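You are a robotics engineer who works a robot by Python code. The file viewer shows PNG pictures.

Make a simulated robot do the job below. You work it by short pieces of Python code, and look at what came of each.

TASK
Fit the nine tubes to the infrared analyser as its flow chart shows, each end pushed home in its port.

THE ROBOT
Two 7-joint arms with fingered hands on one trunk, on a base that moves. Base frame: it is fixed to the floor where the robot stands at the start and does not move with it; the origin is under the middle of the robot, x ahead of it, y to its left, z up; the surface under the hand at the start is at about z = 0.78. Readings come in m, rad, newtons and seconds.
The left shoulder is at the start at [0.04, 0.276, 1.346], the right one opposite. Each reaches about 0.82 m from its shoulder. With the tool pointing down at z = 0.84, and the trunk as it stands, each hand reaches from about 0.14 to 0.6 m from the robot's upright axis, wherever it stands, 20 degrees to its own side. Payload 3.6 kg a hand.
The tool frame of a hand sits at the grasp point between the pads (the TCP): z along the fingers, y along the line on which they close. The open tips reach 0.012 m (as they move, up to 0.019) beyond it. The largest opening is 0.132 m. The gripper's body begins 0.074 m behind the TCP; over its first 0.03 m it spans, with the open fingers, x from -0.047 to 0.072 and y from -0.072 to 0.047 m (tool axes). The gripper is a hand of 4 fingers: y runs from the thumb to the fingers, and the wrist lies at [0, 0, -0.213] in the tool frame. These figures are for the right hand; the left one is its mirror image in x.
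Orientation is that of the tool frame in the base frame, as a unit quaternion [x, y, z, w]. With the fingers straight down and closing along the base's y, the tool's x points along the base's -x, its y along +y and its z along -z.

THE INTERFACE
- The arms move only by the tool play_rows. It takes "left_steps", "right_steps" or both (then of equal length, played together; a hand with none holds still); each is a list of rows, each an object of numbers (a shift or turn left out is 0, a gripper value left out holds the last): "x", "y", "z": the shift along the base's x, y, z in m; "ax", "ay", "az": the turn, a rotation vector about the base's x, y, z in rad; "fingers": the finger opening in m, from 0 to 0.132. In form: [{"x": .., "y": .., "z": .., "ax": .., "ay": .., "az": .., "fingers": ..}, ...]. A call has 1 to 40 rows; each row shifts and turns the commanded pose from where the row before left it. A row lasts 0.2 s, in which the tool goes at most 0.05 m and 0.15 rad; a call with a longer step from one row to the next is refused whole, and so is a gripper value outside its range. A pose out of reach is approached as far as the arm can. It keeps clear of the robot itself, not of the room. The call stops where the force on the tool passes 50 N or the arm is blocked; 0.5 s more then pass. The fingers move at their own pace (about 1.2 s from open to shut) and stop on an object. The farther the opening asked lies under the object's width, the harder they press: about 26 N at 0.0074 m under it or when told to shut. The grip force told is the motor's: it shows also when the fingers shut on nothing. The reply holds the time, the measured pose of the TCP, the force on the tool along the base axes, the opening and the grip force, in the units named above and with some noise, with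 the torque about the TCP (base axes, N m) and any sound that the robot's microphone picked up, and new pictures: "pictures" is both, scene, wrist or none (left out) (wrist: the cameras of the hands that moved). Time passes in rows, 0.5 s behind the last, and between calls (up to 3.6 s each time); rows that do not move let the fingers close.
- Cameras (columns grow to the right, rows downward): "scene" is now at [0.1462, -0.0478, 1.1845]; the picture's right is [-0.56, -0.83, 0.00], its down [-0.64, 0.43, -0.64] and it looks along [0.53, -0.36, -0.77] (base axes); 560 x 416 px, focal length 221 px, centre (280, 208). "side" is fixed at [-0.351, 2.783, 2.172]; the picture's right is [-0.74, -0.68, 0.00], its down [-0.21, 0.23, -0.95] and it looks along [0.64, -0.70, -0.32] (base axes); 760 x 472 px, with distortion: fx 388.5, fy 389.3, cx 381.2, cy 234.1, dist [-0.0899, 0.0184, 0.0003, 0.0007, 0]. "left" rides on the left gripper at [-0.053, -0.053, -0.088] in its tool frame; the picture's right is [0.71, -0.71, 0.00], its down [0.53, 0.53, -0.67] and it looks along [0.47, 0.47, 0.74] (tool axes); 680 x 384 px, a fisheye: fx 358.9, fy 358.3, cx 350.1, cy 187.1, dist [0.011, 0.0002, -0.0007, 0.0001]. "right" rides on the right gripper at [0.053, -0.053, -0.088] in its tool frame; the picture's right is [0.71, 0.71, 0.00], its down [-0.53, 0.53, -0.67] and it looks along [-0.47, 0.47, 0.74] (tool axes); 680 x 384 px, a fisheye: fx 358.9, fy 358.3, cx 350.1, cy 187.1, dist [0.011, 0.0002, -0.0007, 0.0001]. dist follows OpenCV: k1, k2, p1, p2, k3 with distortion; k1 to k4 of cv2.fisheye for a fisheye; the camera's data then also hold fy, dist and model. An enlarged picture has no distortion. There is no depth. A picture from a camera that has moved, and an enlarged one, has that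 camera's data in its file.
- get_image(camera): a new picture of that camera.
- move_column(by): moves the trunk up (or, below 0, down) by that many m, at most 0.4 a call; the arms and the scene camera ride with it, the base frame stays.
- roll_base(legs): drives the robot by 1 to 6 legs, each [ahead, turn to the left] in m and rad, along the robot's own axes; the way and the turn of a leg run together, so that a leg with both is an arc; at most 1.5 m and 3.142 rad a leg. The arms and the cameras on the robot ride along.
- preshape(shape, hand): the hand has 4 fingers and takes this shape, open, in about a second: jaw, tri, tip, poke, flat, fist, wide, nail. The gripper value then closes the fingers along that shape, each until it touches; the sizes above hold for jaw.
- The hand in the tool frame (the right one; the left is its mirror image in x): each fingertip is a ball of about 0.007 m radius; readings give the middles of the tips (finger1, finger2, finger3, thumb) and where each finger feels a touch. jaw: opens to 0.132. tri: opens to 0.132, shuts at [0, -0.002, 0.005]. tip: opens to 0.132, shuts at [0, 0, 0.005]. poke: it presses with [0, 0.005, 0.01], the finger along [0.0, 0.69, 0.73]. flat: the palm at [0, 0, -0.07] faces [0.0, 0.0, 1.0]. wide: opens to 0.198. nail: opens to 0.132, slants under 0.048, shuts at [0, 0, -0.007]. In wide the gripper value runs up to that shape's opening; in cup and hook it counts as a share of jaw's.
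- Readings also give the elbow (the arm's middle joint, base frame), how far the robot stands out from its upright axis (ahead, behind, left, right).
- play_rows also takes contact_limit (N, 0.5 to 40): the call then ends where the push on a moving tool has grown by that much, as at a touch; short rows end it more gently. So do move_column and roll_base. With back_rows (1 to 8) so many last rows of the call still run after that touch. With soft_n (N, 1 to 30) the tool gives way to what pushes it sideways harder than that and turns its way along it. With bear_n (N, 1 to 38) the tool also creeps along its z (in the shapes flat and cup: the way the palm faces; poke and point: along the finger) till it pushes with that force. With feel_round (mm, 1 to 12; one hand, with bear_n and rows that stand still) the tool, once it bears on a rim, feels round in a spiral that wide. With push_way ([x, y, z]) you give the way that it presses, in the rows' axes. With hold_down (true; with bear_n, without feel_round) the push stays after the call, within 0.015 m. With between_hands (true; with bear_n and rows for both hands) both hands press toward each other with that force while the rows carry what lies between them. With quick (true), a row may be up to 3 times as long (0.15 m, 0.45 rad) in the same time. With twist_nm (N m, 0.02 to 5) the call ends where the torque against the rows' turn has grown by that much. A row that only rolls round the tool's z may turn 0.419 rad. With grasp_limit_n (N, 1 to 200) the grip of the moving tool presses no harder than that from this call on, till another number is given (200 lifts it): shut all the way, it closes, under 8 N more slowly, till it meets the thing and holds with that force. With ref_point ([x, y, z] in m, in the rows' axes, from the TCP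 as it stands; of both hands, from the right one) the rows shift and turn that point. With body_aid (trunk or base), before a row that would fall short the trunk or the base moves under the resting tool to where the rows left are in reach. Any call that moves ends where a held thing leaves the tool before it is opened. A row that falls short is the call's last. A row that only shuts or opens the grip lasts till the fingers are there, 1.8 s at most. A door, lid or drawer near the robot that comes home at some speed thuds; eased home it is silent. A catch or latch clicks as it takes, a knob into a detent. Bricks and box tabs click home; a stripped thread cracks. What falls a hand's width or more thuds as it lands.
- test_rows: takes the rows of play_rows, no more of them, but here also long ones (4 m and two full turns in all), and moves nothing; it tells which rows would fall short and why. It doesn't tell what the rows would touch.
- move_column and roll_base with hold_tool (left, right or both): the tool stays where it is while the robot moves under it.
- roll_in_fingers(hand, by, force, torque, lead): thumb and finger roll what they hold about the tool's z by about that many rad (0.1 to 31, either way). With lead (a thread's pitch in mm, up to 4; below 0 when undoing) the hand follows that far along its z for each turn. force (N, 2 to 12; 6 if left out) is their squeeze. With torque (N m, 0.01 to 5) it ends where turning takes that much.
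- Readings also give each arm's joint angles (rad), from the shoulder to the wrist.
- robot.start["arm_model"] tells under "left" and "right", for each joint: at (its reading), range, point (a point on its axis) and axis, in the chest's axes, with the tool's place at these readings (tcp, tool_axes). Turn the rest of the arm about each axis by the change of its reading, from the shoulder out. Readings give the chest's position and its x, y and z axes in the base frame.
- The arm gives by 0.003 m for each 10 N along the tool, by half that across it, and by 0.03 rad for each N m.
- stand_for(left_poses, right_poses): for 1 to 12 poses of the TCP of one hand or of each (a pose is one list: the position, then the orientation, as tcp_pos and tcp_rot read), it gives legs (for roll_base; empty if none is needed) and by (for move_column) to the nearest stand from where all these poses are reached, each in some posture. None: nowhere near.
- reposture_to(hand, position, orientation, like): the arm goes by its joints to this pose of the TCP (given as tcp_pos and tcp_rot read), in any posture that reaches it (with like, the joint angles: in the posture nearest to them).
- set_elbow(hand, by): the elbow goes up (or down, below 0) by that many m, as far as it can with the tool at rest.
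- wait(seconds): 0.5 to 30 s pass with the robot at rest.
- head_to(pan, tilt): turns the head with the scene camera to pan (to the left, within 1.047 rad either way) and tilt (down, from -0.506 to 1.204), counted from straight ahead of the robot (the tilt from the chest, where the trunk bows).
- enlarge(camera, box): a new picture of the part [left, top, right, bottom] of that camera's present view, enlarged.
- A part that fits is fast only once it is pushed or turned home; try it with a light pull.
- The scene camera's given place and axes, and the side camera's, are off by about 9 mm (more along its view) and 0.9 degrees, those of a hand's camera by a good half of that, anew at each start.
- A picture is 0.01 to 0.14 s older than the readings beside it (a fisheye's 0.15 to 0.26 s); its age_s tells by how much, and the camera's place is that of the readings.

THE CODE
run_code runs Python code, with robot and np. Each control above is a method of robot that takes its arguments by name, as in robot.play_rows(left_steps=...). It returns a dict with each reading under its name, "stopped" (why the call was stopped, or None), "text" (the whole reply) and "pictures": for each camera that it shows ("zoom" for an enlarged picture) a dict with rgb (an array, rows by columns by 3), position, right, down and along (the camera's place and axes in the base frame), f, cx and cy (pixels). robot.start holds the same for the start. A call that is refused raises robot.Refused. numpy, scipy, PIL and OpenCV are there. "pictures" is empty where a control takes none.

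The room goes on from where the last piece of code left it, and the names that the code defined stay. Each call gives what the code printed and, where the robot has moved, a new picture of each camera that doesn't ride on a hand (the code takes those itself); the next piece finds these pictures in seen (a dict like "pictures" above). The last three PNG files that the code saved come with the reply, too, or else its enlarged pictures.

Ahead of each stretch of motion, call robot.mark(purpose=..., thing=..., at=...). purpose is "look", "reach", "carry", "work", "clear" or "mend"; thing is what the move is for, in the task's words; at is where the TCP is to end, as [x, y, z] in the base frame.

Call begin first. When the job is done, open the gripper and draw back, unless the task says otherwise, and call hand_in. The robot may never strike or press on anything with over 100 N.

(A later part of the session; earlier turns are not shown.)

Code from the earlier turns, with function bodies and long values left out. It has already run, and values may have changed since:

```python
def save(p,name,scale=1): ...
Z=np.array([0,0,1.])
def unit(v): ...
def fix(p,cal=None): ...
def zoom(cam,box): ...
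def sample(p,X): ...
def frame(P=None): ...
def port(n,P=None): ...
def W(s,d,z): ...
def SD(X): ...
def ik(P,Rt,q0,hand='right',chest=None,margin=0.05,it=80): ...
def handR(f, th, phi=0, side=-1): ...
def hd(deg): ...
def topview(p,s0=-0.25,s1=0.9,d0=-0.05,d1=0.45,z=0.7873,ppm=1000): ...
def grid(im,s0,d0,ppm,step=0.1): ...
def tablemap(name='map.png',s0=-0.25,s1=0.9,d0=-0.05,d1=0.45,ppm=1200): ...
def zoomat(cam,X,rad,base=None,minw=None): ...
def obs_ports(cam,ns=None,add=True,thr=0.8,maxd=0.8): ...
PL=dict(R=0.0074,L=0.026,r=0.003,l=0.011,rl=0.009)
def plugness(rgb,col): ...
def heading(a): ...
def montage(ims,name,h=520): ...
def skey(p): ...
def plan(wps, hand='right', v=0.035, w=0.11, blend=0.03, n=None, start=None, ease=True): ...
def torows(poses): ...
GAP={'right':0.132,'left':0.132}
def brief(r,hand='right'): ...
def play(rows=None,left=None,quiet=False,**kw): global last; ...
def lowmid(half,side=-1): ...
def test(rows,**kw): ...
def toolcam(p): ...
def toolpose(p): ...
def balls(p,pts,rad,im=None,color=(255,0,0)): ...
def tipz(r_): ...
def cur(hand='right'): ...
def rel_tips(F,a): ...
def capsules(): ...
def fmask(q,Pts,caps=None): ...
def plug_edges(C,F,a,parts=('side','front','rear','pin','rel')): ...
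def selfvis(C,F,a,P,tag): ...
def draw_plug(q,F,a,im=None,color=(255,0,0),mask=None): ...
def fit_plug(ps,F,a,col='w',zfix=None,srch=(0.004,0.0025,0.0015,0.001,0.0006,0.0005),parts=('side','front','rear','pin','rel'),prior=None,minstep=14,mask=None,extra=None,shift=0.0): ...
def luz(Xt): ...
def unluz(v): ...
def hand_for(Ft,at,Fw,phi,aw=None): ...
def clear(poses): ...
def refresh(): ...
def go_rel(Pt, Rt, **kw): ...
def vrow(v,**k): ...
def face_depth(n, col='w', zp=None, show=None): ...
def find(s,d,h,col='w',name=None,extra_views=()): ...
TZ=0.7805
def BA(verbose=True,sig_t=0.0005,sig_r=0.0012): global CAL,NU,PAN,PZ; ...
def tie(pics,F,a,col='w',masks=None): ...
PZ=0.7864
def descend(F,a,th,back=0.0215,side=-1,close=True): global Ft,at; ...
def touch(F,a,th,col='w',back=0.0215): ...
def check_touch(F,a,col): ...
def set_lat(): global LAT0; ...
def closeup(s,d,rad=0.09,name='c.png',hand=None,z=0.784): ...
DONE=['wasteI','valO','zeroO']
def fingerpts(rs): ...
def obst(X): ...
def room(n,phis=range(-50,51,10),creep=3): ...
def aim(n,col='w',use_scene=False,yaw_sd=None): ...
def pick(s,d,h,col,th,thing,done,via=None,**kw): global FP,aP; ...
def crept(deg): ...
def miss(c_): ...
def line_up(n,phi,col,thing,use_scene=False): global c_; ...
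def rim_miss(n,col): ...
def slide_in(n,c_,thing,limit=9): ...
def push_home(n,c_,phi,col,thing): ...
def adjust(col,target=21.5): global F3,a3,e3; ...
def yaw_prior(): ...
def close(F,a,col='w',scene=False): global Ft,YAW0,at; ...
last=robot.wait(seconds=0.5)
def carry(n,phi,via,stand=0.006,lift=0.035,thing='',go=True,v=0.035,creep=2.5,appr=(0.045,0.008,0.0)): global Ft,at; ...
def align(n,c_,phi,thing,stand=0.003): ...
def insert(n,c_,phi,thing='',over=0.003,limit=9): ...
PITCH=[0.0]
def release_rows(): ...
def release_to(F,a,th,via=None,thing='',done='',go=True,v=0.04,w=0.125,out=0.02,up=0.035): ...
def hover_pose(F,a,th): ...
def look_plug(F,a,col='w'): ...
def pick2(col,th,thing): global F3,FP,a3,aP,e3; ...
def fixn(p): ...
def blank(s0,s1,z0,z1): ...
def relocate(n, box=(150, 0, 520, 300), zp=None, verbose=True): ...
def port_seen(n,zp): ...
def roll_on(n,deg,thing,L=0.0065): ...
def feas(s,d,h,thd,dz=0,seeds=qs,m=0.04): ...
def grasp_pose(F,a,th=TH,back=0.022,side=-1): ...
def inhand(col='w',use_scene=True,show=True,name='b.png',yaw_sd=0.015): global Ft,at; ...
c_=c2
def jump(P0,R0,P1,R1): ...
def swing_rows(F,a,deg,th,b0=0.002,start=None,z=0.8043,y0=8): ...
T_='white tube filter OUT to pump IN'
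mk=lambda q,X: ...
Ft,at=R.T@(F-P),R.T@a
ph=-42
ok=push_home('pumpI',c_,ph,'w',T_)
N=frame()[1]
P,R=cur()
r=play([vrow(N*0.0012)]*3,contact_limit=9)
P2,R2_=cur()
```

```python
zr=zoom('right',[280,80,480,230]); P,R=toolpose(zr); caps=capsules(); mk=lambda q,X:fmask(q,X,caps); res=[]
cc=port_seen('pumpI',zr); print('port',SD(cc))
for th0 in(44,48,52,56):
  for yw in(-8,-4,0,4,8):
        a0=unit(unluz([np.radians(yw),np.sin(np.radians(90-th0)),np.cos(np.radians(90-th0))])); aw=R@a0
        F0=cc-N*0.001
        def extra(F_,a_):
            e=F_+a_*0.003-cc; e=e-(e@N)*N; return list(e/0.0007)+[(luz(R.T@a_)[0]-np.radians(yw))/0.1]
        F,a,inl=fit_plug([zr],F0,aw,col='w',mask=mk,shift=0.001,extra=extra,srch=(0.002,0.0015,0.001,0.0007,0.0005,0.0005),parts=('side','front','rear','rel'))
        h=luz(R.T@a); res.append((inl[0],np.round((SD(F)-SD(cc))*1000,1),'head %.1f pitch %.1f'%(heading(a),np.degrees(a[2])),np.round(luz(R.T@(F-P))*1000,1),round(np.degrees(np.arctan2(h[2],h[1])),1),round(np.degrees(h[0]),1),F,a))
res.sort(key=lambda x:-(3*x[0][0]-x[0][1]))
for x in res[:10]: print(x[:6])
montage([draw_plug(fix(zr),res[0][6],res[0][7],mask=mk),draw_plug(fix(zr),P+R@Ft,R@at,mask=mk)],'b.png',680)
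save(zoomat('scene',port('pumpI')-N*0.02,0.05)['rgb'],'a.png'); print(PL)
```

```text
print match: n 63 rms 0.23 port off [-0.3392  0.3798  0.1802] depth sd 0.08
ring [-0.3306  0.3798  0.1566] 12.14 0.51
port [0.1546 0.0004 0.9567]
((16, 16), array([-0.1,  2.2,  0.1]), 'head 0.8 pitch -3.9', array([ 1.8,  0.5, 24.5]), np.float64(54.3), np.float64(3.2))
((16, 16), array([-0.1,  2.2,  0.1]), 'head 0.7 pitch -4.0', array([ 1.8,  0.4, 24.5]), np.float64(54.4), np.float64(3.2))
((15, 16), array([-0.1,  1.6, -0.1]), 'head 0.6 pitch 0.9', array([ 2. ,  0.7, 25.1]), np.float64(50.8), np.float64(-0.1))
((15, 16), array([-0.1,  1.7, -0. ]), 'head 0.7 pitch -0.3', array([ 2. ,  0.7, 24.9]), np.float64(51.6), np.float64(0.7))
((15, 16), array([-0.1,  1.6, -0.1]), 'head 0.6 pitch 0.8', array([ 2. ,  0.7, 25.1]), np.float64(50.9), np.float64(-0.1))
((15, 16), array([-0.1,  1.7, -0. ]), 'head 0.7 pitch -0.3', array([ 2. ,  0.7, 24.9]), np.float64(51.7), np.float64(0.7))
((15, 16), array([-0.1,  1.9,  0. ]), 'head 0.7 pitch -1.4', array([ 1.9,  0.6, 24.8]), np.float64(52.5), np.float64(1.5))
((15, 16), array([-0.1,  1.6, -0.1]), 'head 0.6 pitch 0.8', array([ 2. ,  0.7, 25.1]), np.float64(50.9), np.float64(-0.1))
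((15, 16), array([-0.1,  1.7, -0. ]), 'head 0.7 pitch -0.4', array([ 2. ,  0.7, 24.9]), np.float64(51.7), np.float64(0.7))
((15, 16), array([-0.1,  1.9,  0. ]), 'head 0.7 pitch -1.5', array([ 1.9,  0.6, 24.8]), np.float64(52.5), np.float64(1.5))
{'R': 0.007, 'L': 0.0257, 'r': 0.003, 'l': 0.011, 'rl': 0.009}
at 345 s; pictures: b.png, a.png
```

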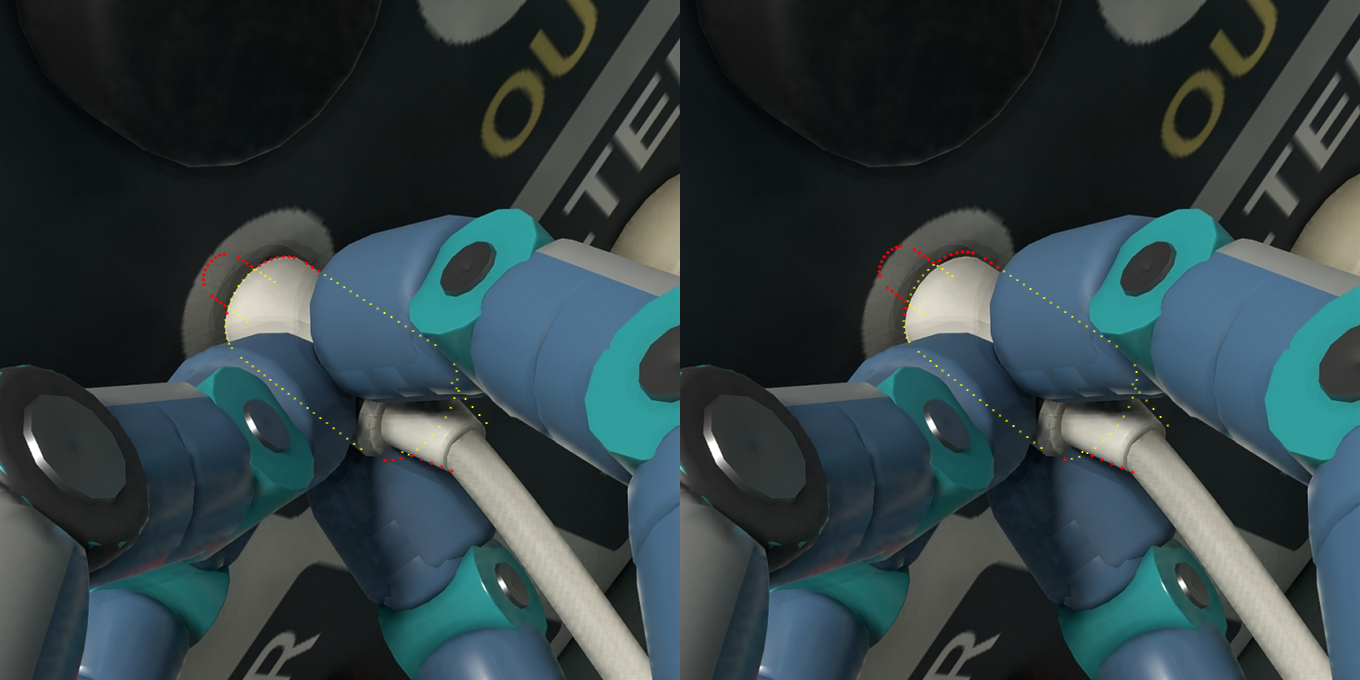

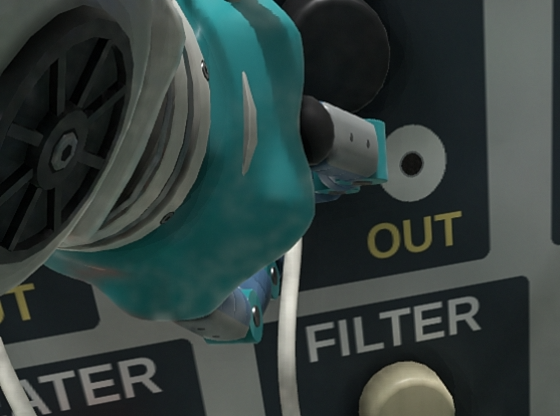

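```python
P,R=cur(); robot.mark(purpose='work',thing=T_,at=(P+N*0.002).tolist())
r=play([vrow(-Z*0.0006)]+[vrow(N*0.0009)]*3,contact_limit=8); P2,R2_=cur(); print((SD(P2+R2_@Ft)-SD(c_))*1000)
if 'snap' in r['text']: DONE.append('pumpI')
save(zoom('right',[280,80,480,230])['rgb'],'a.png'); print(r['text'])
```

```text
t 346.0 stop None sdz [0.1447 0.0202 0.9665] F [-7.5, 1.7, -3.3] T [0.05, -0.02, -0.12] gap 0.0037 grip 26.0 q [1.637, 0.415, -2.131, 1.667, 0.817, -1.585, -0.62]
['right_touch: [[0.0121, 0.0042, 0.0108], [0.0018, 0.014, 0.0093], -, -]', "right joints allow a turn about the tool's z of: [5.061, -2.618]", 'heard: snap']
[ 0.667  -1.6583 -1.5127]
time: 346.0
left_tcp_pos: [0.3789, 0.2708, 1.1154]
left_tcp_rot: [0.0, 1.0, 0.0, 0.001]
left_ft_force: [0.5, 0.2, 0.0]
left_torque: [0.04, 0.02, -0.01]
left_finger_gap: 0.1321
left_gripper_force: 0.0
left_shape: jaw
left_fingertips: [[-0.0726, -0.0008, 0.0055], [-0.0002, 0.0725, 0.0053], [0.0734, 0.0, 0.0053], [0.0005, -0.0732, 0.0052]]
left_joint angles: [1.424, 1.302, -1.189, 2.128, -1.375, 1.559, -0.433]
left_elbow: [0.2334, 0.517, 1.332]
right_tcp_pos: [0.5376, -0.2198, 0.9665]
right_tcp_rot: [-0.385, 0.761, -0.482, 0.202]
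right_ft_force: [-7.5, 1.7, -3.3]
right_torque: [0.05, -0.02, -0.12]
right_finger_gap: 0.0037
right_gripper_force: 26.0
right_shape: jaw
right_fingertips: [[0.0132, -0.0002, 0.0038], [0.0001, 0.0157, 0.005], [-0.0072, -0.0001, 0.0049], [-0.0001, 0.002, 0.0018]]
right_touch: [[0.0121, 0.0042, 0.0108], [0.0018, 0.014, 0.0093], -, -]
right_joint angles: [1.637, 0.415, -2.131, 1.667, 0.817, -1.585, -0.62]
right_elbow: [0.3523, -0.284, 1.2804]
right joints allow a turn about the tool's z of: [5.061, -2.618]
trunk travel left (down, up): [-0.531, 0.145]
robot x, y, heading: [0.0005, 0.0014, -0.004]
stands out: [0.558, 0.253, 0.585, 0.354]
chest position: [0.0023, -0.0004, 1.2535]
chest axes: [[1.0, 0.0, -0.0059], [0.0, 1.0, -0.0001], [0.0059, 0.0001, 1.0]]
head pan, tilt: [-0.62, 0.801]
heard: snap
at 346 s; pictures: scene, side, a.png
```

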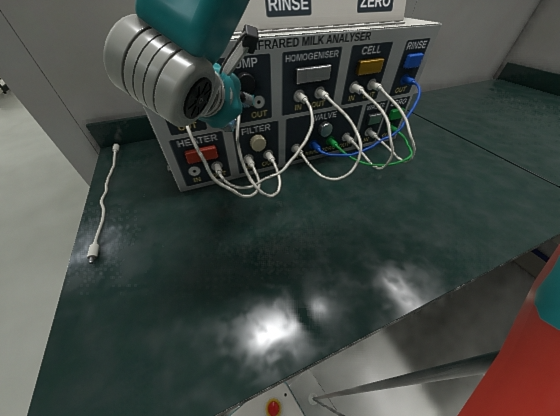

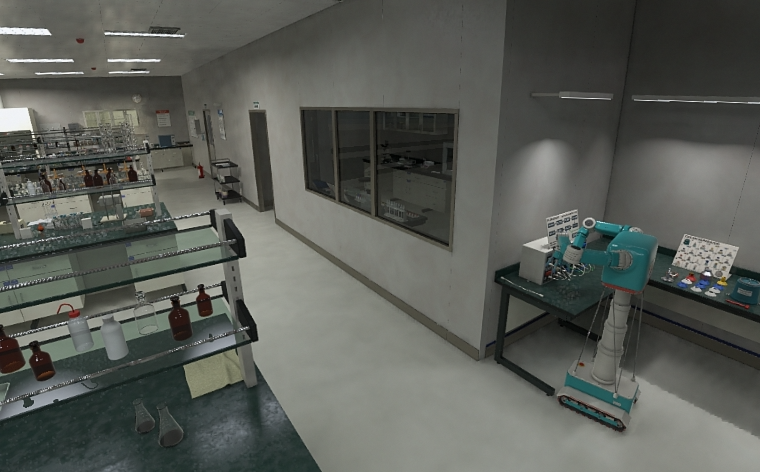

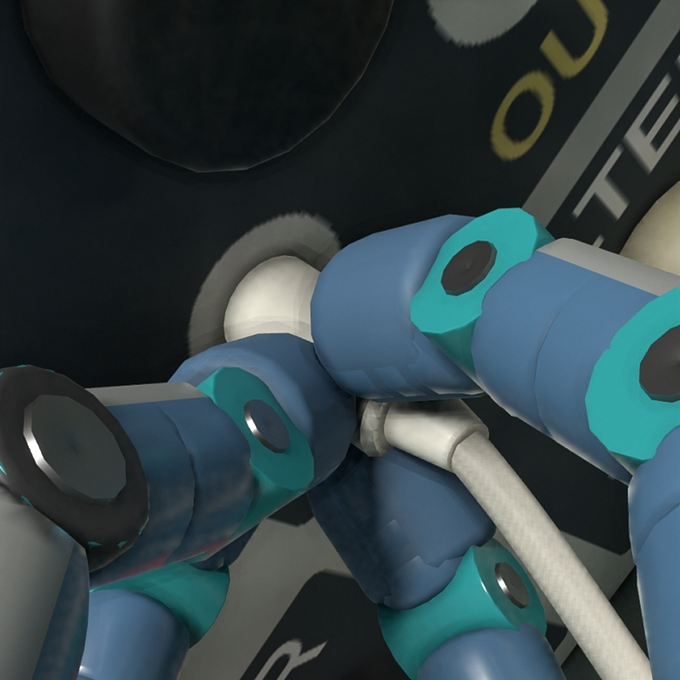

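```python
FA,aA=find(-0.16,0.125,180,'w',name='a.png')
zp=zoomat('scene',W(-0.16,-0.05,0.784),0.27); ppm=1600
im=grid(topview(zp,-0.3,0.1,-0.35,0.2,z=0.785,ppm=ppm),-0.3,-0.35,ppm,0.05); save(im,'b.png')
s0,d0,_=SD(FA+hd(heading(aA)+180)*0.026)
for th in(40,45,50):
    for h in(0,10,20,30):
        q_,e_=feas(s0,d0,h,th); print(th,h,np.round(q_,2),round(e_,4))
```

```text
plug at [-0.1601  0.1228  0.7864] heading 179.0 [(72, 79)]
40 0 [ 1.11 -0.36 -1.57  0.48  0.48 -1.07 -0.62] 0.0133
40 10 [ 1.22 -0.32 -1.91  0.57  0.77 -0.93 -0.6 ] 0.0002
40 20 [ 1.28 -0.2  -1.96  0.79  0.72 -0.85 -0.58] 0.0001
40 30 [ 1.32 -0.12 -2.03  0.91  0.69 -0.72 -0.59] 0.0002
45 0 [ 1.07 -0.36 -1.57  0.51  0.33 -1.1  -0.55] 0.0151
45 10 [ 1.21 -0.33 -1.98  0.59  0.68 -0.95 -0.47] 0.0001
45 20 [ 1.28 -0.21 -2.03  0.82  0.61 -0.87 -0.43] 0.0001
45 30 [ 1.33 -0.13 -2.1   0.95  0.53 -0.75 -0.41] 0.0001
50 0 [ 1.03 -0.36 -1.57  0.53  0.19 -1.14 -0.48] 0.018
50 10 [ 1.2  -0.36 -2.06  0.58  0.61 -0.98 -0.36] 0.0001
50 20 [ 1.27 -0.23 -2.11  0.83  0.52 -0.91 -0.29] 0.0
50 30 [ 1.32 -0.15 -2.16  0.97  0.41 -0.8  -0.24] 0.0
at 346 s; pictures: a.png, b.png
```

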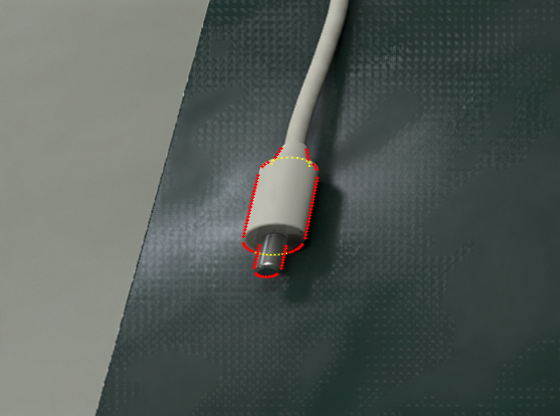

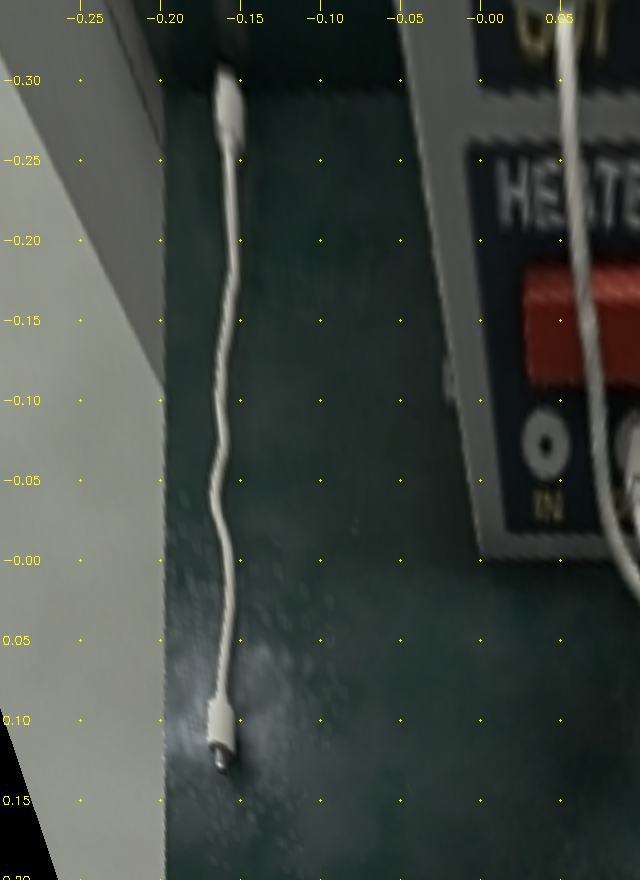

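```python
def drag_sim(chain,path,nseg=2):
    # chain of nseg rods, each tail follows its head
    ch=np.array(chain,float); L=np.linalg.norm(np.diff(ch,axis=0),axis=1); tr=[]
    for A,B in zip(path[:-1],path[1:]):
        for u in np.linspace(0,1,100):
            ch[0]=np.array(A)+(np.array(B)-np.array(A))*u
            for i in range(len(L)):
                v=ch[i+1]-ch[i]; n=np.linalg.norm(v)
                ch[i+1]=ch[i]+v/n*L[i]
            tr.append(ch.copy())
    return ch
hdg=lambda v:np.degrees(np.arctan2(-v[0],-v[1]))
for split in(0.0,0.06,0.1):
    c0=[(0.057,0.381),(0.465-split-1e-3,0.382),(0.465,0.382)]
    ch=drag_sim(c0,[(0.057,0.381),(0.07,0.2),(0.095,0.0)]); print('H check',split,ch[-1].round(3),round(hdg(ch[-1]-ch[-2])))
for path in([(-0.16,0.123),(-0.12,0.24),(0.03,0.34),(0.25,0.35)],[(-0.16,0.123),(-0.08,0.24),(0.08,0.32),(0.26,0.35)],[(-0.16,0.123),(-0.08,0.24),(0.08,0.32),(0.30,0.335)]):
    ch=drag_sim([(-0.16,0.123),(-0.16,-0.205),(-0.158,-0.285)],path); print(path,ch[-1].round(3),round(hdg(ch[-1]-ch[-2])),'lead dir',round(hdg(ch[0]-ch[1])),'to heatI',np.linalg.norm(ch[0]-[0.045,0]).round(3))
for s,d,h in[(0.26,0.35,-120),(0.24,0.33,-125),(0.29,0.335,-112),(0.24,0.33,-135),(-0.08,0.14,35),(-0.06,0.15,50),(0.25,0.34,65)]:
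    q_,e_=feas(s,d,h,51); print(s,d,h,q_.round(2),round(e_,4))
```

```text
H check 0.0 [0.361 0.31 ] -139
H check 0.06 [0.335 0.328] -133
H check 0.1 [0.322 0.332] -129
[(-0.16, 0.123), (-0.12, 0.24), (0.03, 0.34), (0.25, 0.35)] [-0.066  0.095] 41 lead dir -126 to heatI 0.406
[(-0.16, 0.123), (-0.08, 0.24), (0.08, 0.32), (0.26, 0.35)] [-0.05   0.086] 42 lead dir -129 to heatI 0.411
[(-0.16, 0.123), (-0.08, 0.24), (0.08, 0.32), (0.3, 0.335)] [-0.032  0.1  ] 46 lead dir -123 to heatI 0.421
0.26 0.35 -120 [ 0.78  0.5  -1.53  1.61  1.32 -1.94  1.37] 0.0
0.24 0.33 -125 [ 0.81  0.46 -1.49  1.48  1.37 -1.93  1.35] 0.0
0.29 0.335 -112 [ 0.81  0.55 -1.6   1.67  1.25 -1.94  1.28] 0.0001
0.24 0.33 -135 [ 0.79  0.51 -1.43  1.45  1.43 -1.9   1.41] 0.0
-0.08 0.14 35 [ 1.41  0.03 -2.3   1.46  0.15 -1.01  0.06] 0.0001
-0.06 0.15 50 [ 1.45  0.12 -2.42  1.57 -0.17 -0.9   0.18] 0.0
0.25 0.34 65 [ 0.9   1.08 -2.52  2.08 -1.31 -0.96 -0.14] 0.0
at 346 s; pictures: none, as the robot has not moved
```

```python
for path in([(-0.16,0.123),(-0.15,0.27),(-0.08,0.35),(0.05,0.375),(0.28,0.36)],[(-0.16,0.123),(-0.155,0.3),(-0.1,0.37),(0.05,0.385),(0.26,0.36)],[(-0.16,0.123),(-0.14,0.27),(-0.05,0.36),(0.1,0.385),(0.27,0.365)]):
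    ch=drag_sim([(-0.16,0.123),(-0.16,-0.175),(-0.158,-0.285)],path); print(ch[-1].round(3),round(hdg(ch[-1]-ch[-2])),'lead dir',round(hdg(ch[0]-ch[1])),'to heatI',np.linalg.norm(ch[0]-[0.045,0]).round(3))
THA=np.radians(50)
def pinch_pose(s,d,h,z,th=THA):
    R=handR(hd(h),th); P=W(s,d,PZ)-R@unluz([0,-0.0108,0.0055]); P[2]=z; return (P,R,None)
XA=FA-aA*0.0095; sA,dA,_=SD(XA)
Fk=XA+hd(20)*0.0215
viaA=[(W(0.04,0.17,1.0),handR(hd(10),THA,-0.45),None),(W(-0.1,0.18,0.92),handR(hd(18),THA,-0.15),None)]
PITCH[0]=0; release_to(Fk,hd(20),THA,go=False,via=viaA)
P,R=cur(); g=pinch_pose(sA,dA,20,0.803)
wps=[pinch_pose(sA,dA+0.01,22,0.812),pinch_pose(-0.15,0.27,38,0.815),pinch_pose(-0.085,0.36,62,0.815),pinch_pose(0.05,0.38,76,0.815),pinch_pose(0.26,0.357,72,0.812)]
ps=plan(wps,start=g[:2],blend=0.06,v=0.04); print(len(ps),clear(ps))
t=robot.test_rows(right_steps=[jump(P,R,g[0]+Z*0.1,g[1]),vrow(-Z*0.1)]+torows(ps)); print(t['text'])
```

```text
[-0.066  0.151] 46 lead dir -116 to heatI 0.43
[-0.084  0.15 ] 44 lead dir -116 to heatI 0.419
[-0.07   0.148] 43 lead dir -117 to heatI 0.429
17 ('panel', (0.037, 'kn2', 0), 'table', (0.028, 'kn0', 13)) right hand would fall short: row 17, 18 (row 17: the arm would meet the robot's body; short by 0.006 m and 0.0 rad; the last pose is in reach with the trunk moved by -0.05 m; with body_aid the robot looks for a place from which the rows are in reach)
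19 ('panel', (0.141, 'cam', 0), 'table', (0.011, 'kn0', 0))
right hand would fall short: row 2 (row 2: the arm would meet the robot's body; short by 0.026 m and 0.0 rad; another posture of the arm reaches the last pose; with body_aid the robot looks for a place from which the rows are in reach)
right fingertips at the last pose, as now bent (base frame): [[0.196, -0.265, 0.804], [0.178, -0.255, 0.803], [0.188, -0.249, 0.815], [0.188, -0.256, 0.812]]
at 346 s; pictures: scene, side
```

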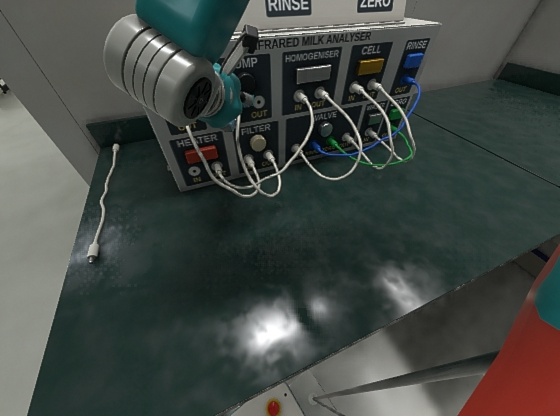

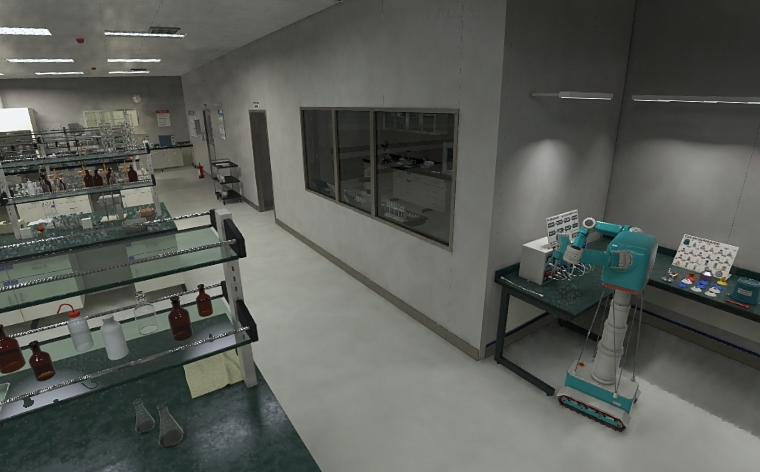

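```python
XA=FA-aA*0.013; sA,dA,_=SD(XA)
for th in(50,45):
  for h in(26,30,34,38):
    tha=np.radians(th); viaA=[(W(0.04,0.17,1.0),handR(hd(12),tha,-0.45),None),(W(-0.09,0.18,0.92),handR(hd(h),tha,-0.15),None)]
    print(th,h,end=' '); release_to(XA+hd(h)*0.0215,hd(h),tha,go=False,via=viaA)
```

```text
50 26 17 ('panel', (0.037, 'kn2', 0), 'table', (0.028, 'kn0', 13)) every row is in reach
50 30 17 ('panel', (0.037, 'kn2', 0), 'table', (0.028, 'kn0', 13)) every row is in reach
50 34 17 ('panel', (0.037, 'kn2', 0), 'table', (0.028, 'kn0', 13)) every row is in reach
50 38 18 ('panel', (0.037, 'kn2', 0), 'table', (0.028, 'kn0', 14)) every row is in reach
45 26 17 ('panel', (0.037, 'kn2', 0), 'table', (0.032, 'kn0', 13)) every row is in reach
45 30 17 ('panel', (0.037, 'kn2', 0), 'table', (0.032, 'kn0', 13)) every row is in reach
45 34 17 ('panel', (0.037, 'kn2', 0), 'table', (0.032, 'kn0', 13)) every row is in reach
45 38 18 ('panel', (0.037, 'kn2', 0), 'table', (0.032, 'kn0', 14)) every row is in reach
at 346 s; pictures: scene, side
```

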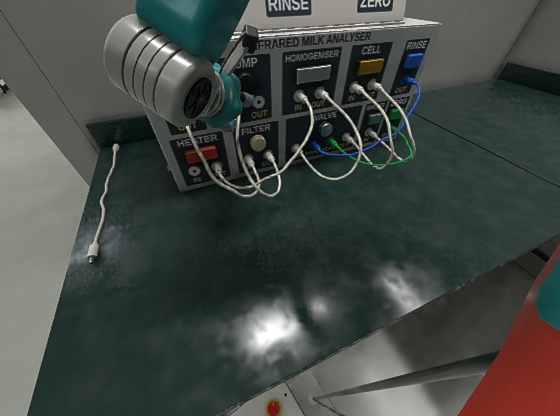

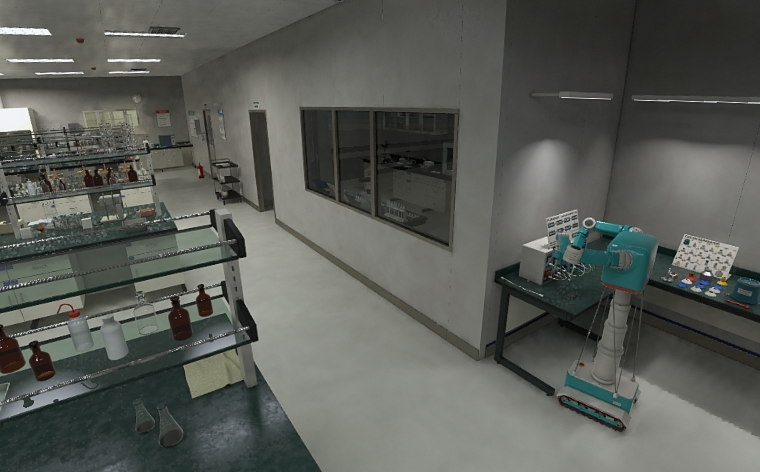

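```python
Tprev=T_; T_='white tube pump OUT to heater IN'; PITCH[0]=0; hA=28
viaA=[(W(0.04,0.17,1.0),handR(hd(12),THA,-0.45),None),(W(-0.09,0.18,0.92),handR(hd(hA),THA,-0.15),0.034)]
ok=release_to(XA+hd(hA)*0.0215,hd(hA),THA,via=viaA,thing=T_,done=Tprev)
if ok: F2,a2=look_plug(FA,aA,'w'); print(GAP)
```

```text
17 ('panel', (0.037, 'kn2', 0), 'table', (0.028, 'kn0', 13)) every row is in reach
t 347.3 stop None sdz [0.1406 0.0328 0.9737] F [-0.8, 0.0, -0.3] T [-0.01, -0.02, -0.01] gap 0.0299 grip 0.2 q [1.653, 0.41, -2.115, 1.716, 0.827, -1.628, -0.595]
["right joints allow a turn about the tool's z of: [5.061, -2.618]"]
t 350.4 stop None sdz [-0.1514  0.1276  0.8205] F [-0.5, 0.4, 0.6] T [0.02, 0.01, 0.0] gap 0.034 grip 0.0 q [1.286, -0.087, -1.998, 1.082, 0.351, -0.951, -0.342]
["right joints allow a turn about the tool's z of: [2.793, -0.175]"]
[[0.0244, 0.0, 0.0052], [0.0006, 0.0241, 0.0044], [-0.0224, 0.0, 0.0056], [-0.0003, -0.0243, 0.0051]]
hand cam: diff [1.1278 0.2901 0.5036] heading 179.8 (was 179.0) [(58, 63)]
{'right': 0.034, 'left': 0.132}
at 350 s; pictures: scene, side, b.png
```

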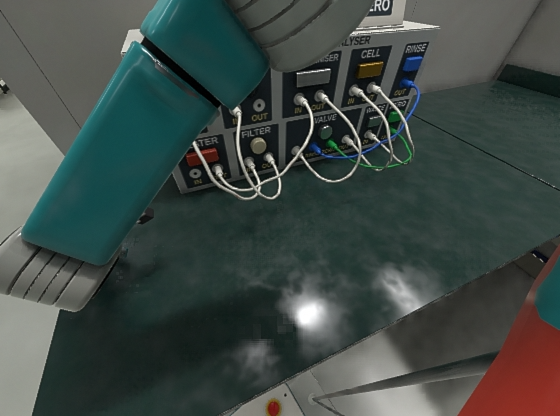

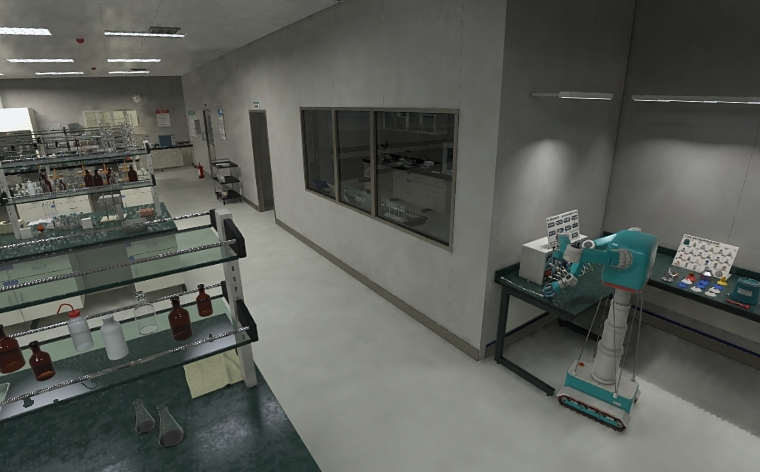

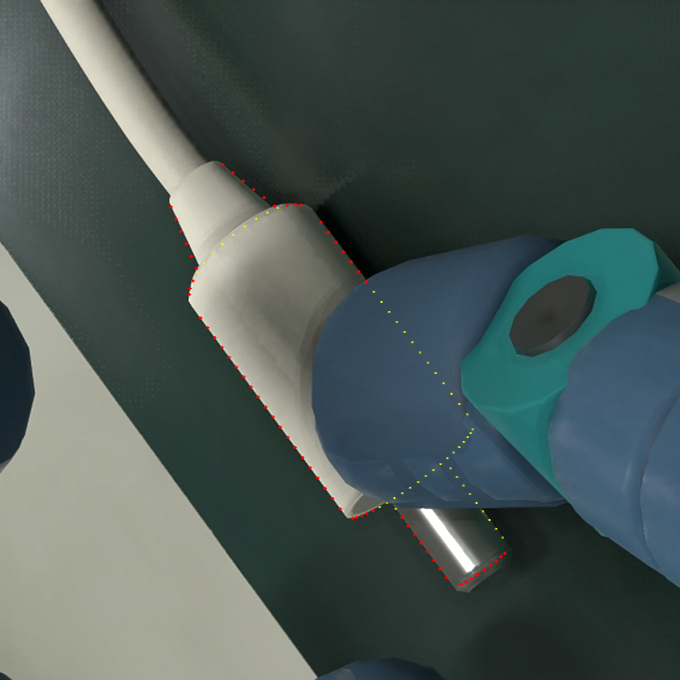

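```python
Xm=F2-a2*0.012; R=handR(hd(hA),THA); Pg=Xm-R@unluz([0,-0.026*0.7071,0.005]); Pg[2]=TZ+0.0075+0.026*0.7071*np.sin(THA)+0.005*np.cos(THA)-0.0005; print(SD(Pg))
rows=torows(plan([(Pg+Z*0.007,R,0.038),(Pg-Z*0.004,R,None)],v=0.0055,blend=0.002,ease=False)); t=test(rows); print(len(rows),t)
if t.startswith('every'):
    robot.mark(purpose='reach',thing=T_,at=Pg.tolist())
    r=play(rows,contact_limit=3)
    zr=zoom('right',[260,60,500,250]); P,R=last['campose']=toolpose(zr); caps=capsules(); mk=lambda q,X:fmask(q,X,caps)
    F3,a3,inl=fit_plug([zr],F2,a2,col='w',mask=mk,prior=(0.004,0.1),extra=lambda F_,a_:[(F_[2]-PZ)/0.0008,a_[2]/0.02]); print(SD(F3),heading(a3),inl)
    print([np.round((P+R@np.array(t_)-F3)@np.c_[a3,np.cross(Z,a3),Z]*1000,1) for t_ in r['right_fingertips']])
    save(draw_plug(fix(zr),F3,a3,mask=mk),'b.png')
```

```text
[-0.1628  0.104   0.8048]
7 every row is in reach
t 352.8 stop stopped in row 7 (right hand): the force on the tool changed by as much as was asked; the commanded pose now lies on the row's line, as far along as the tool got sdz [-0.1609  0.1041  0.8043] F [0.2, -0.8, 0.4] T [-0.03, -0.01, -0.02] gap 0.0375 grip 0.1 q [1.145, -0.126, -1.847, 0.848, 0.264, -0.836, -0.527]
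['right_touch: [[0.0293, 0.0043, 0.0094], [0.0047, 0.0314, 0.009], -, -]', "right joints allow a turn about the tool's z of: [1.745, -0.175]", "stopped in row 7 (right hand): the force on the tool changed by as much as was asked; the commanded pose now lies on the row's line, as far along as the tool got"]
[-0.1596  0.1251  0.7879] 179.25041763023125 [(78, 85)]
[array([-23.8,  16.8,  -0.2]), array([ -7.2, -14.2,   0.2]), array([-27.2, -26.3,  27.4]), array([-45.3,   5.8,  27.7])]
at 353 s; pictures: scene, side, b.png
```

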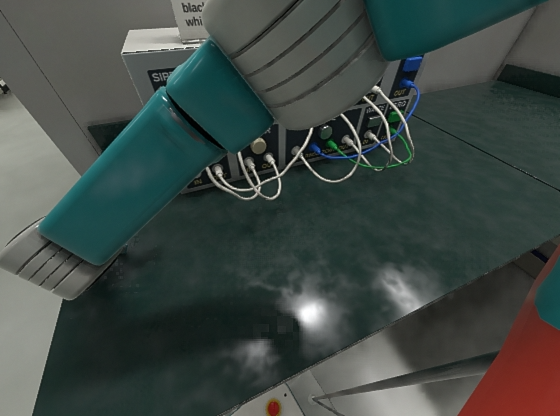

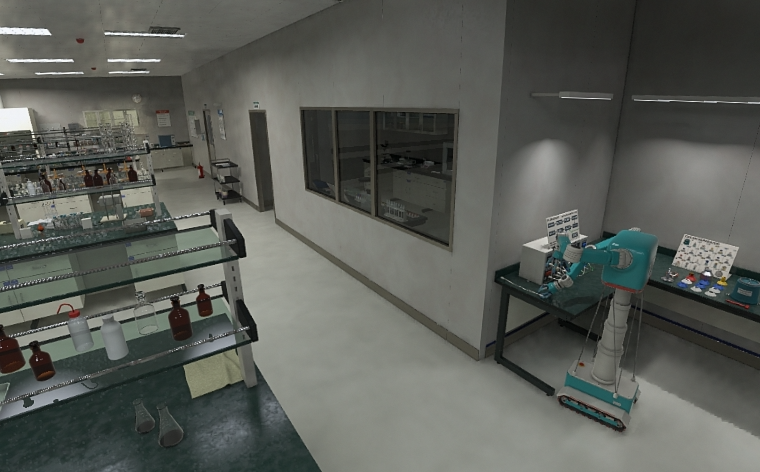

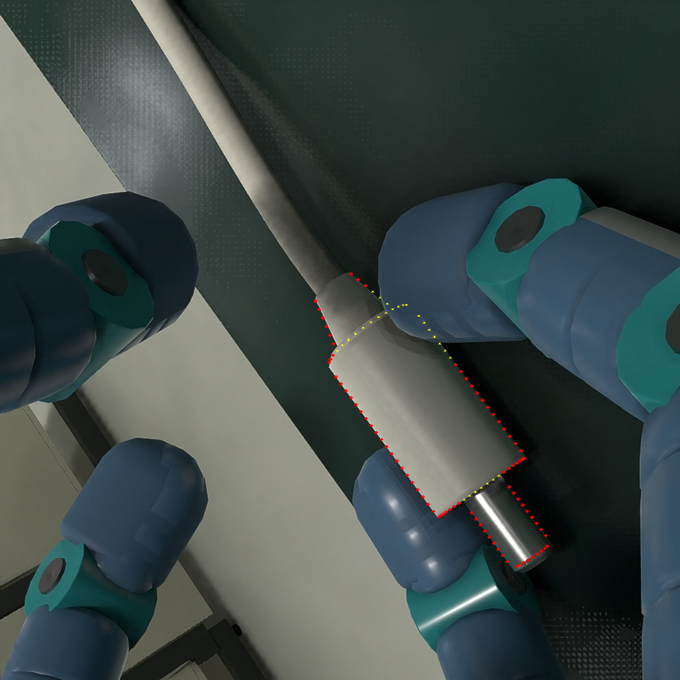

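```python
d=a3*0.0055+np.cross(Z,a3)*0.0012
r=play([dict(vrow(d+Z*0.0003)),dict(fingers=0.0)]); print(r['right_fingertips'])
zr=zoom('right',[260,60,500,250]); P,R=last['campose']=toolpose(zr); caps=capsules(); mk=lambda q,X:fmask(q,X,caps); res=[]
pinch=P+R@unluz([0,-0.0108,0.0055])
for h in(180,190,200,208):
    for L in(0.010,0.014,0.018):
        a0=hd(h); F_,a_,inl=fit_plug([zr],pinch+a0*L-Z*0.001,a0,col='w',mask=mk,prior=(0.004,0.15),srch=(0.003,0.002,0.0015,0.001,0.0006,0.0005),extra=lambda F_,a_:list(np.cross(pinch-Z*0.001-F_,a_)/0.001)); res.append((inl[0],F_,a_))
res.sort(key=lambda x:-(3*x[0][0]-x[0][1])); inl,F3,a3=res[0]; print(inl,SD(F3),heading(a3),np.degrees(a3[2]),(F3-pinch)@a3)
save(draw_plug(fix(zr),F3,a3,mask=mk),'b.png')
```

```text
t 355.5 stop None sdz [-0.1607  0.1087  0.805 ] F [-0.3, -0.1, 0.6] T [0.01, 0.03, -0.02] gap 0.0024 grip 8.0 q [1.145, -0.12, -1.847, 0.88, 0.255, -0.859, -0.517]
['right_touch: [[0.0164, 0.0045, 0.0119], -, -, -]', "right joints allow a turn about the tool's z of: [1.745, -0.175]"]
[[0.0185, 0.0002, 0.0054], [0.0004, 0.0057, 0.0044], [-0.0062, -0.0007, 0.0058], [0.0001, -0.0062, 0.0049]]
(17, 26) [-0.1595  0.1215  0.7902] -177.31145475462029 -2.09417723669254 0.011488119044069848
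at 356 s; pictures: scene, side, b.png
```

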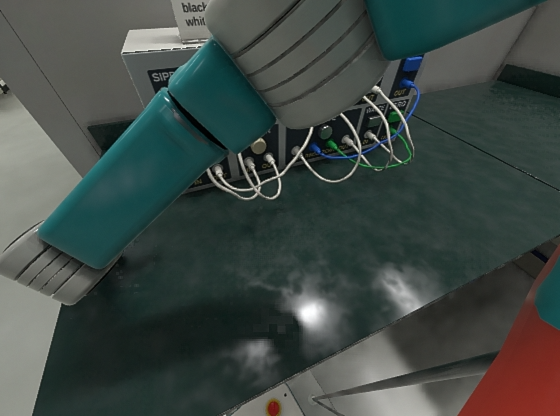

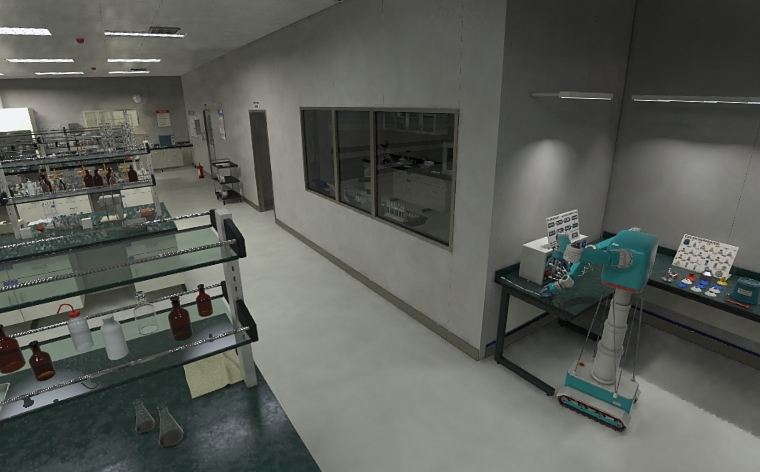

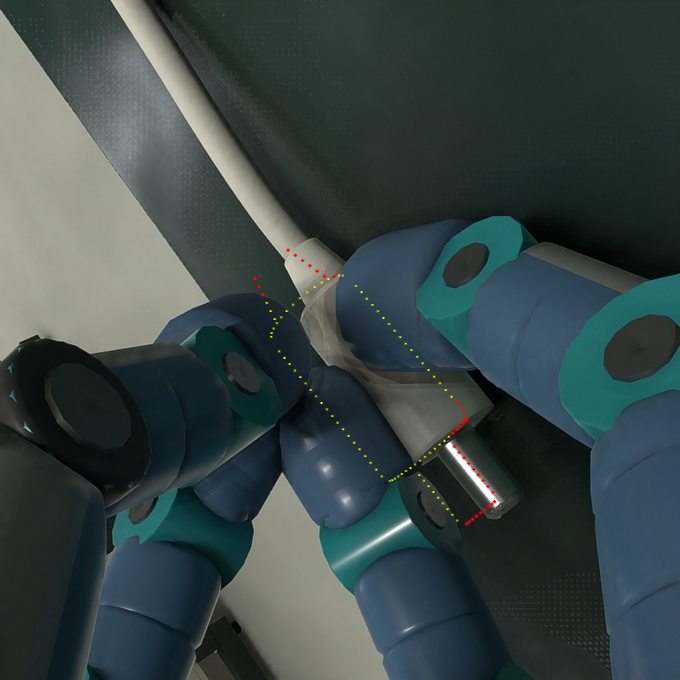

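```python
P,R=cur(); robot.mark(purpose='mend',thing=T_,at=P.tolist())
r=play([dict(vrow(Z*0.001),fingers=0.036),dict(x=0.0),dict(x=0.0)]); print(r['right_fingertips'])
def look_rev(hs=(175,185,195)):
    zr=zoom('right',[260,60,500,250]); P,R=last['campose']=toolpose(zr); caps=capsules(); mk=lambda q,X:fmask(q,X,caps); res=[]
    pinch=P+R@unluz([0,-0.0108,0.0055]); pinch[2]=PZ+0.0012
    for h in hs:
        for L in(0.012,0.017):
            for lat in(0,0.004):
                a0=hd(h); F_,a_,inl=fit_plug([zr],pinch+a0*L+np.cross(Z,a0)*lat,a0,col='w',mask=mk,prior=(0.006,0.15),extra=lambda F_,a_:[(F_[2]-(PZ+0.0012))/0.0006,a_[2]/0.02]); res.append((inl[0],F_,a_))
    res.sort(key=lambda x:-(3*x[0][0]-x[0][1])); inl,F3,a3=res[0]; a3=unit([a3[0],a3[1],0]); print(inl,SD(F3),heading(a3))
    print([np.round((P+R@np.array(t_)-F3)@np.c_[a3,np.cross(Z,a3),Z]*1000,1) for t_ in last['right_fingertips']])
    save(draw_plug(fix(zr),F3,a3,mask=mk),'b.png'); return F3,a3
F3,a3=look_rev()
```

```text
t 357.2 stop None sdz [-0.1611  0.1095  0.8051] F [-0.4, 0.7, 0.5] T [0.02, -0.05, 0.0] gap 0.037 grip 0.1 q [1.147, -0.119, -1.847, 0.881, 0.257, -0.86, -0.518]
['right_mean force: [-0.13, 0.21, 0.5]', "right joints allow a turn about the tool's z of: [1.745, -0.175]"]
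[[0.0254, -0.0001, 0.0051], [0.0007, 0.0266, 0.0049], [-0.0239, 0.0003, 0.0055], [-0.0003, -0.0241, 0.0048]]
(75, 79) [-0.1599  0.1243  0.7875] -175.08488918770036
[array([-15.5,  19.1,   1. ]), array([ -0.3, -13.9,   0.2]), array([-22.5, -21.9,  27.4]), array([-35.6,   9.4,  28.1])]
at 357 s; pictures: scene, side, b.png
```

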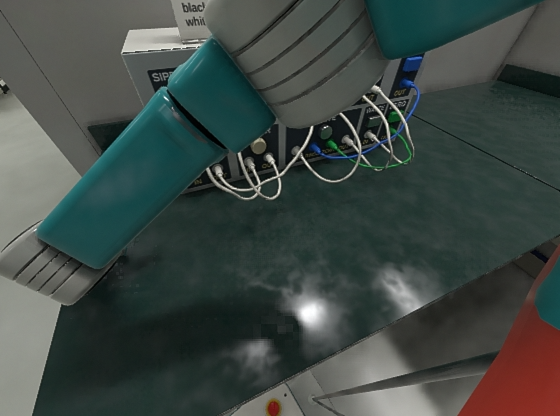

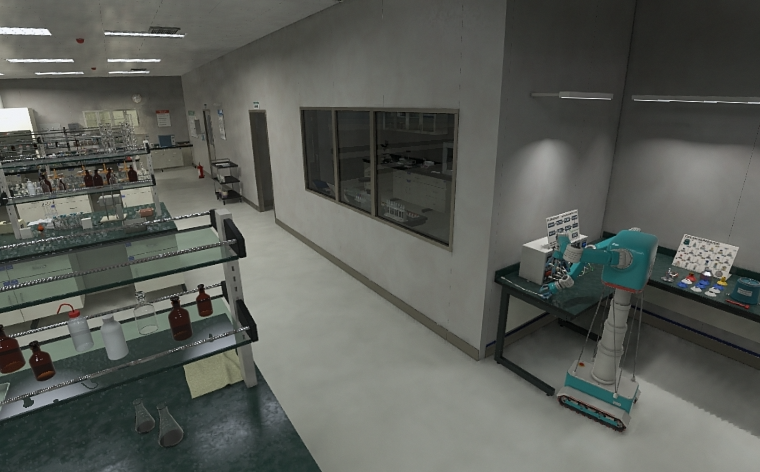

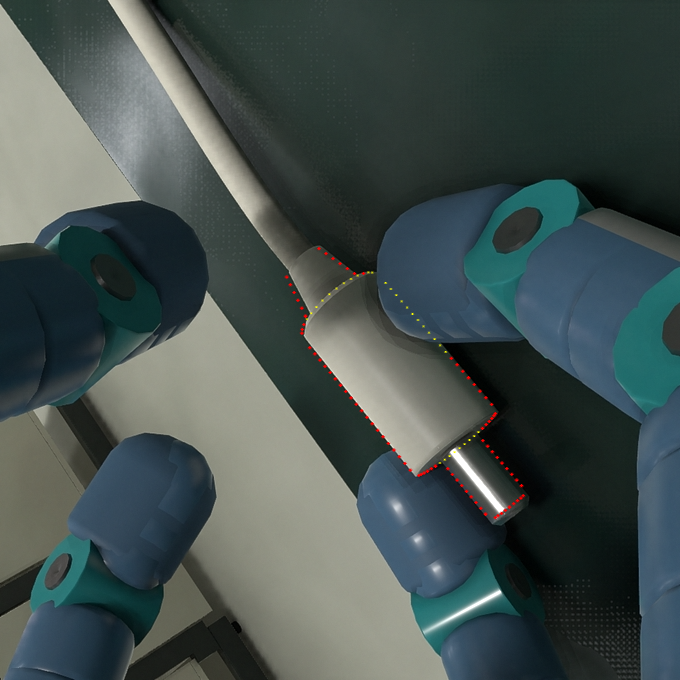

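```python
P,R=last['campose']; lat=np.cross(Z,a3); robot.mark(purpose='mend',thing=T_,at=(P-Z*0.003).tolist())
dz=0.8027-P[2]; print(dz)
rows=[vrow(-lat*0.0022-a3*0.0025+Z*dz*0.3),dict(vrow(Z*dz*0.7),fingers=0.030),dict(x=0.0),dict(vrow(-Z*0.0011+lat*0.0007+a3*0.001),fingers=0.024),dict(x=0.0),dict(fingers=0.0)]
r=play(rows); print(r['right_fingertips'])
zr=zoom('right',[260,60,500,250]); save(zr['rgb'],'b.png')
```

```text
-0.00283729525768206
t 363.3 stop None sdz [-0.1627  0.1082  0.8016] F [-0.5, -0.6, 0.3] T [0.02, -0.01, -0.01] gap 0.0258 grip 26.2 q [1.136, -0.138, -1.847, 0.838, 0.257, -0.838, -0.525]
['right_mean force: [0.24, 0.14, 0.9]', 'right_touch: [[0.0135, 0.0038, 0.0092], [0.0041, 0.0143, 0.0087], -, -]', "right joints allow a turn about the tool's z of: [1.571, 0.0]"]
[[0.0152, -0.0006, 0.002], [0.0005, 0.0161, 0.0024], [-0.0001, 0.0006, -0.0052], [0.0002, -0.0084, -0.0014]]
at 364 s; pictures: scene, side, b.png
```

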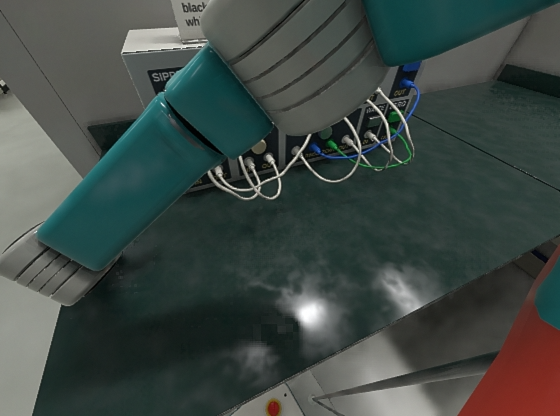

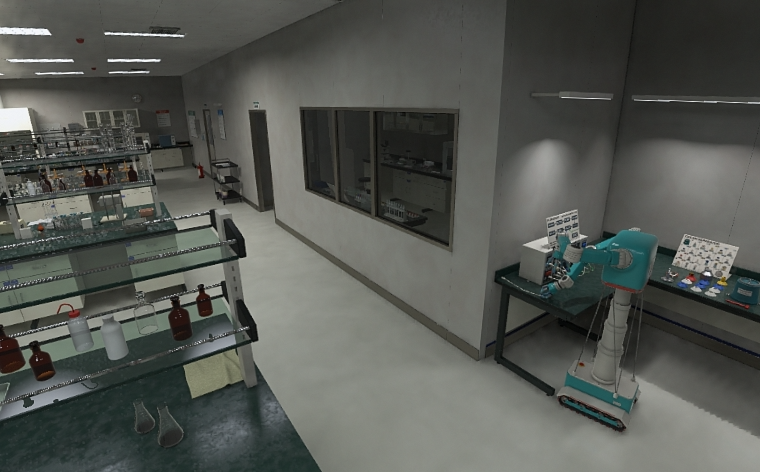

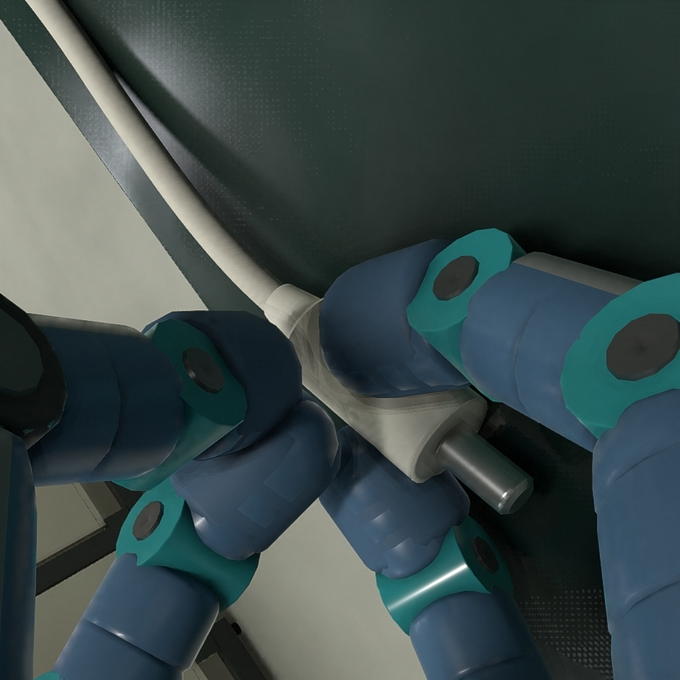

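```python
wps=[pinch_pose(-0.16,0.135,30,0.812),pinch_pose(-0.152,0.28,45,0.814),pinch_pose(-0.095,0.362,68,0.814),pinch_pose(0.05,0.38,80,0.814),pinch_pose(0.18,0.368,74,0.812),pinch_pose(0.245,0.355,68,0.806)]
ps=plan(wps,blend=0.06,v=0.033); rowsA=torows(ps); print(len(ps),clear(ps))
t=robot.test_rows(right_steps=rowsA); print(t['text'])
```

```text
22 ('panel', (0.124, 'cam', 0), 'table', (0.01, 'kn0', 0))
every row is in reach
right fingertips at the last pose, as now bent (base frame): [[0.196, -0.253, 0.796], [0.178, -0.24, 0.795], [0.188, -0.245, 0.809], [0.196, -0.243, 0.811]]
at 367 s; pictures: scene, side
```

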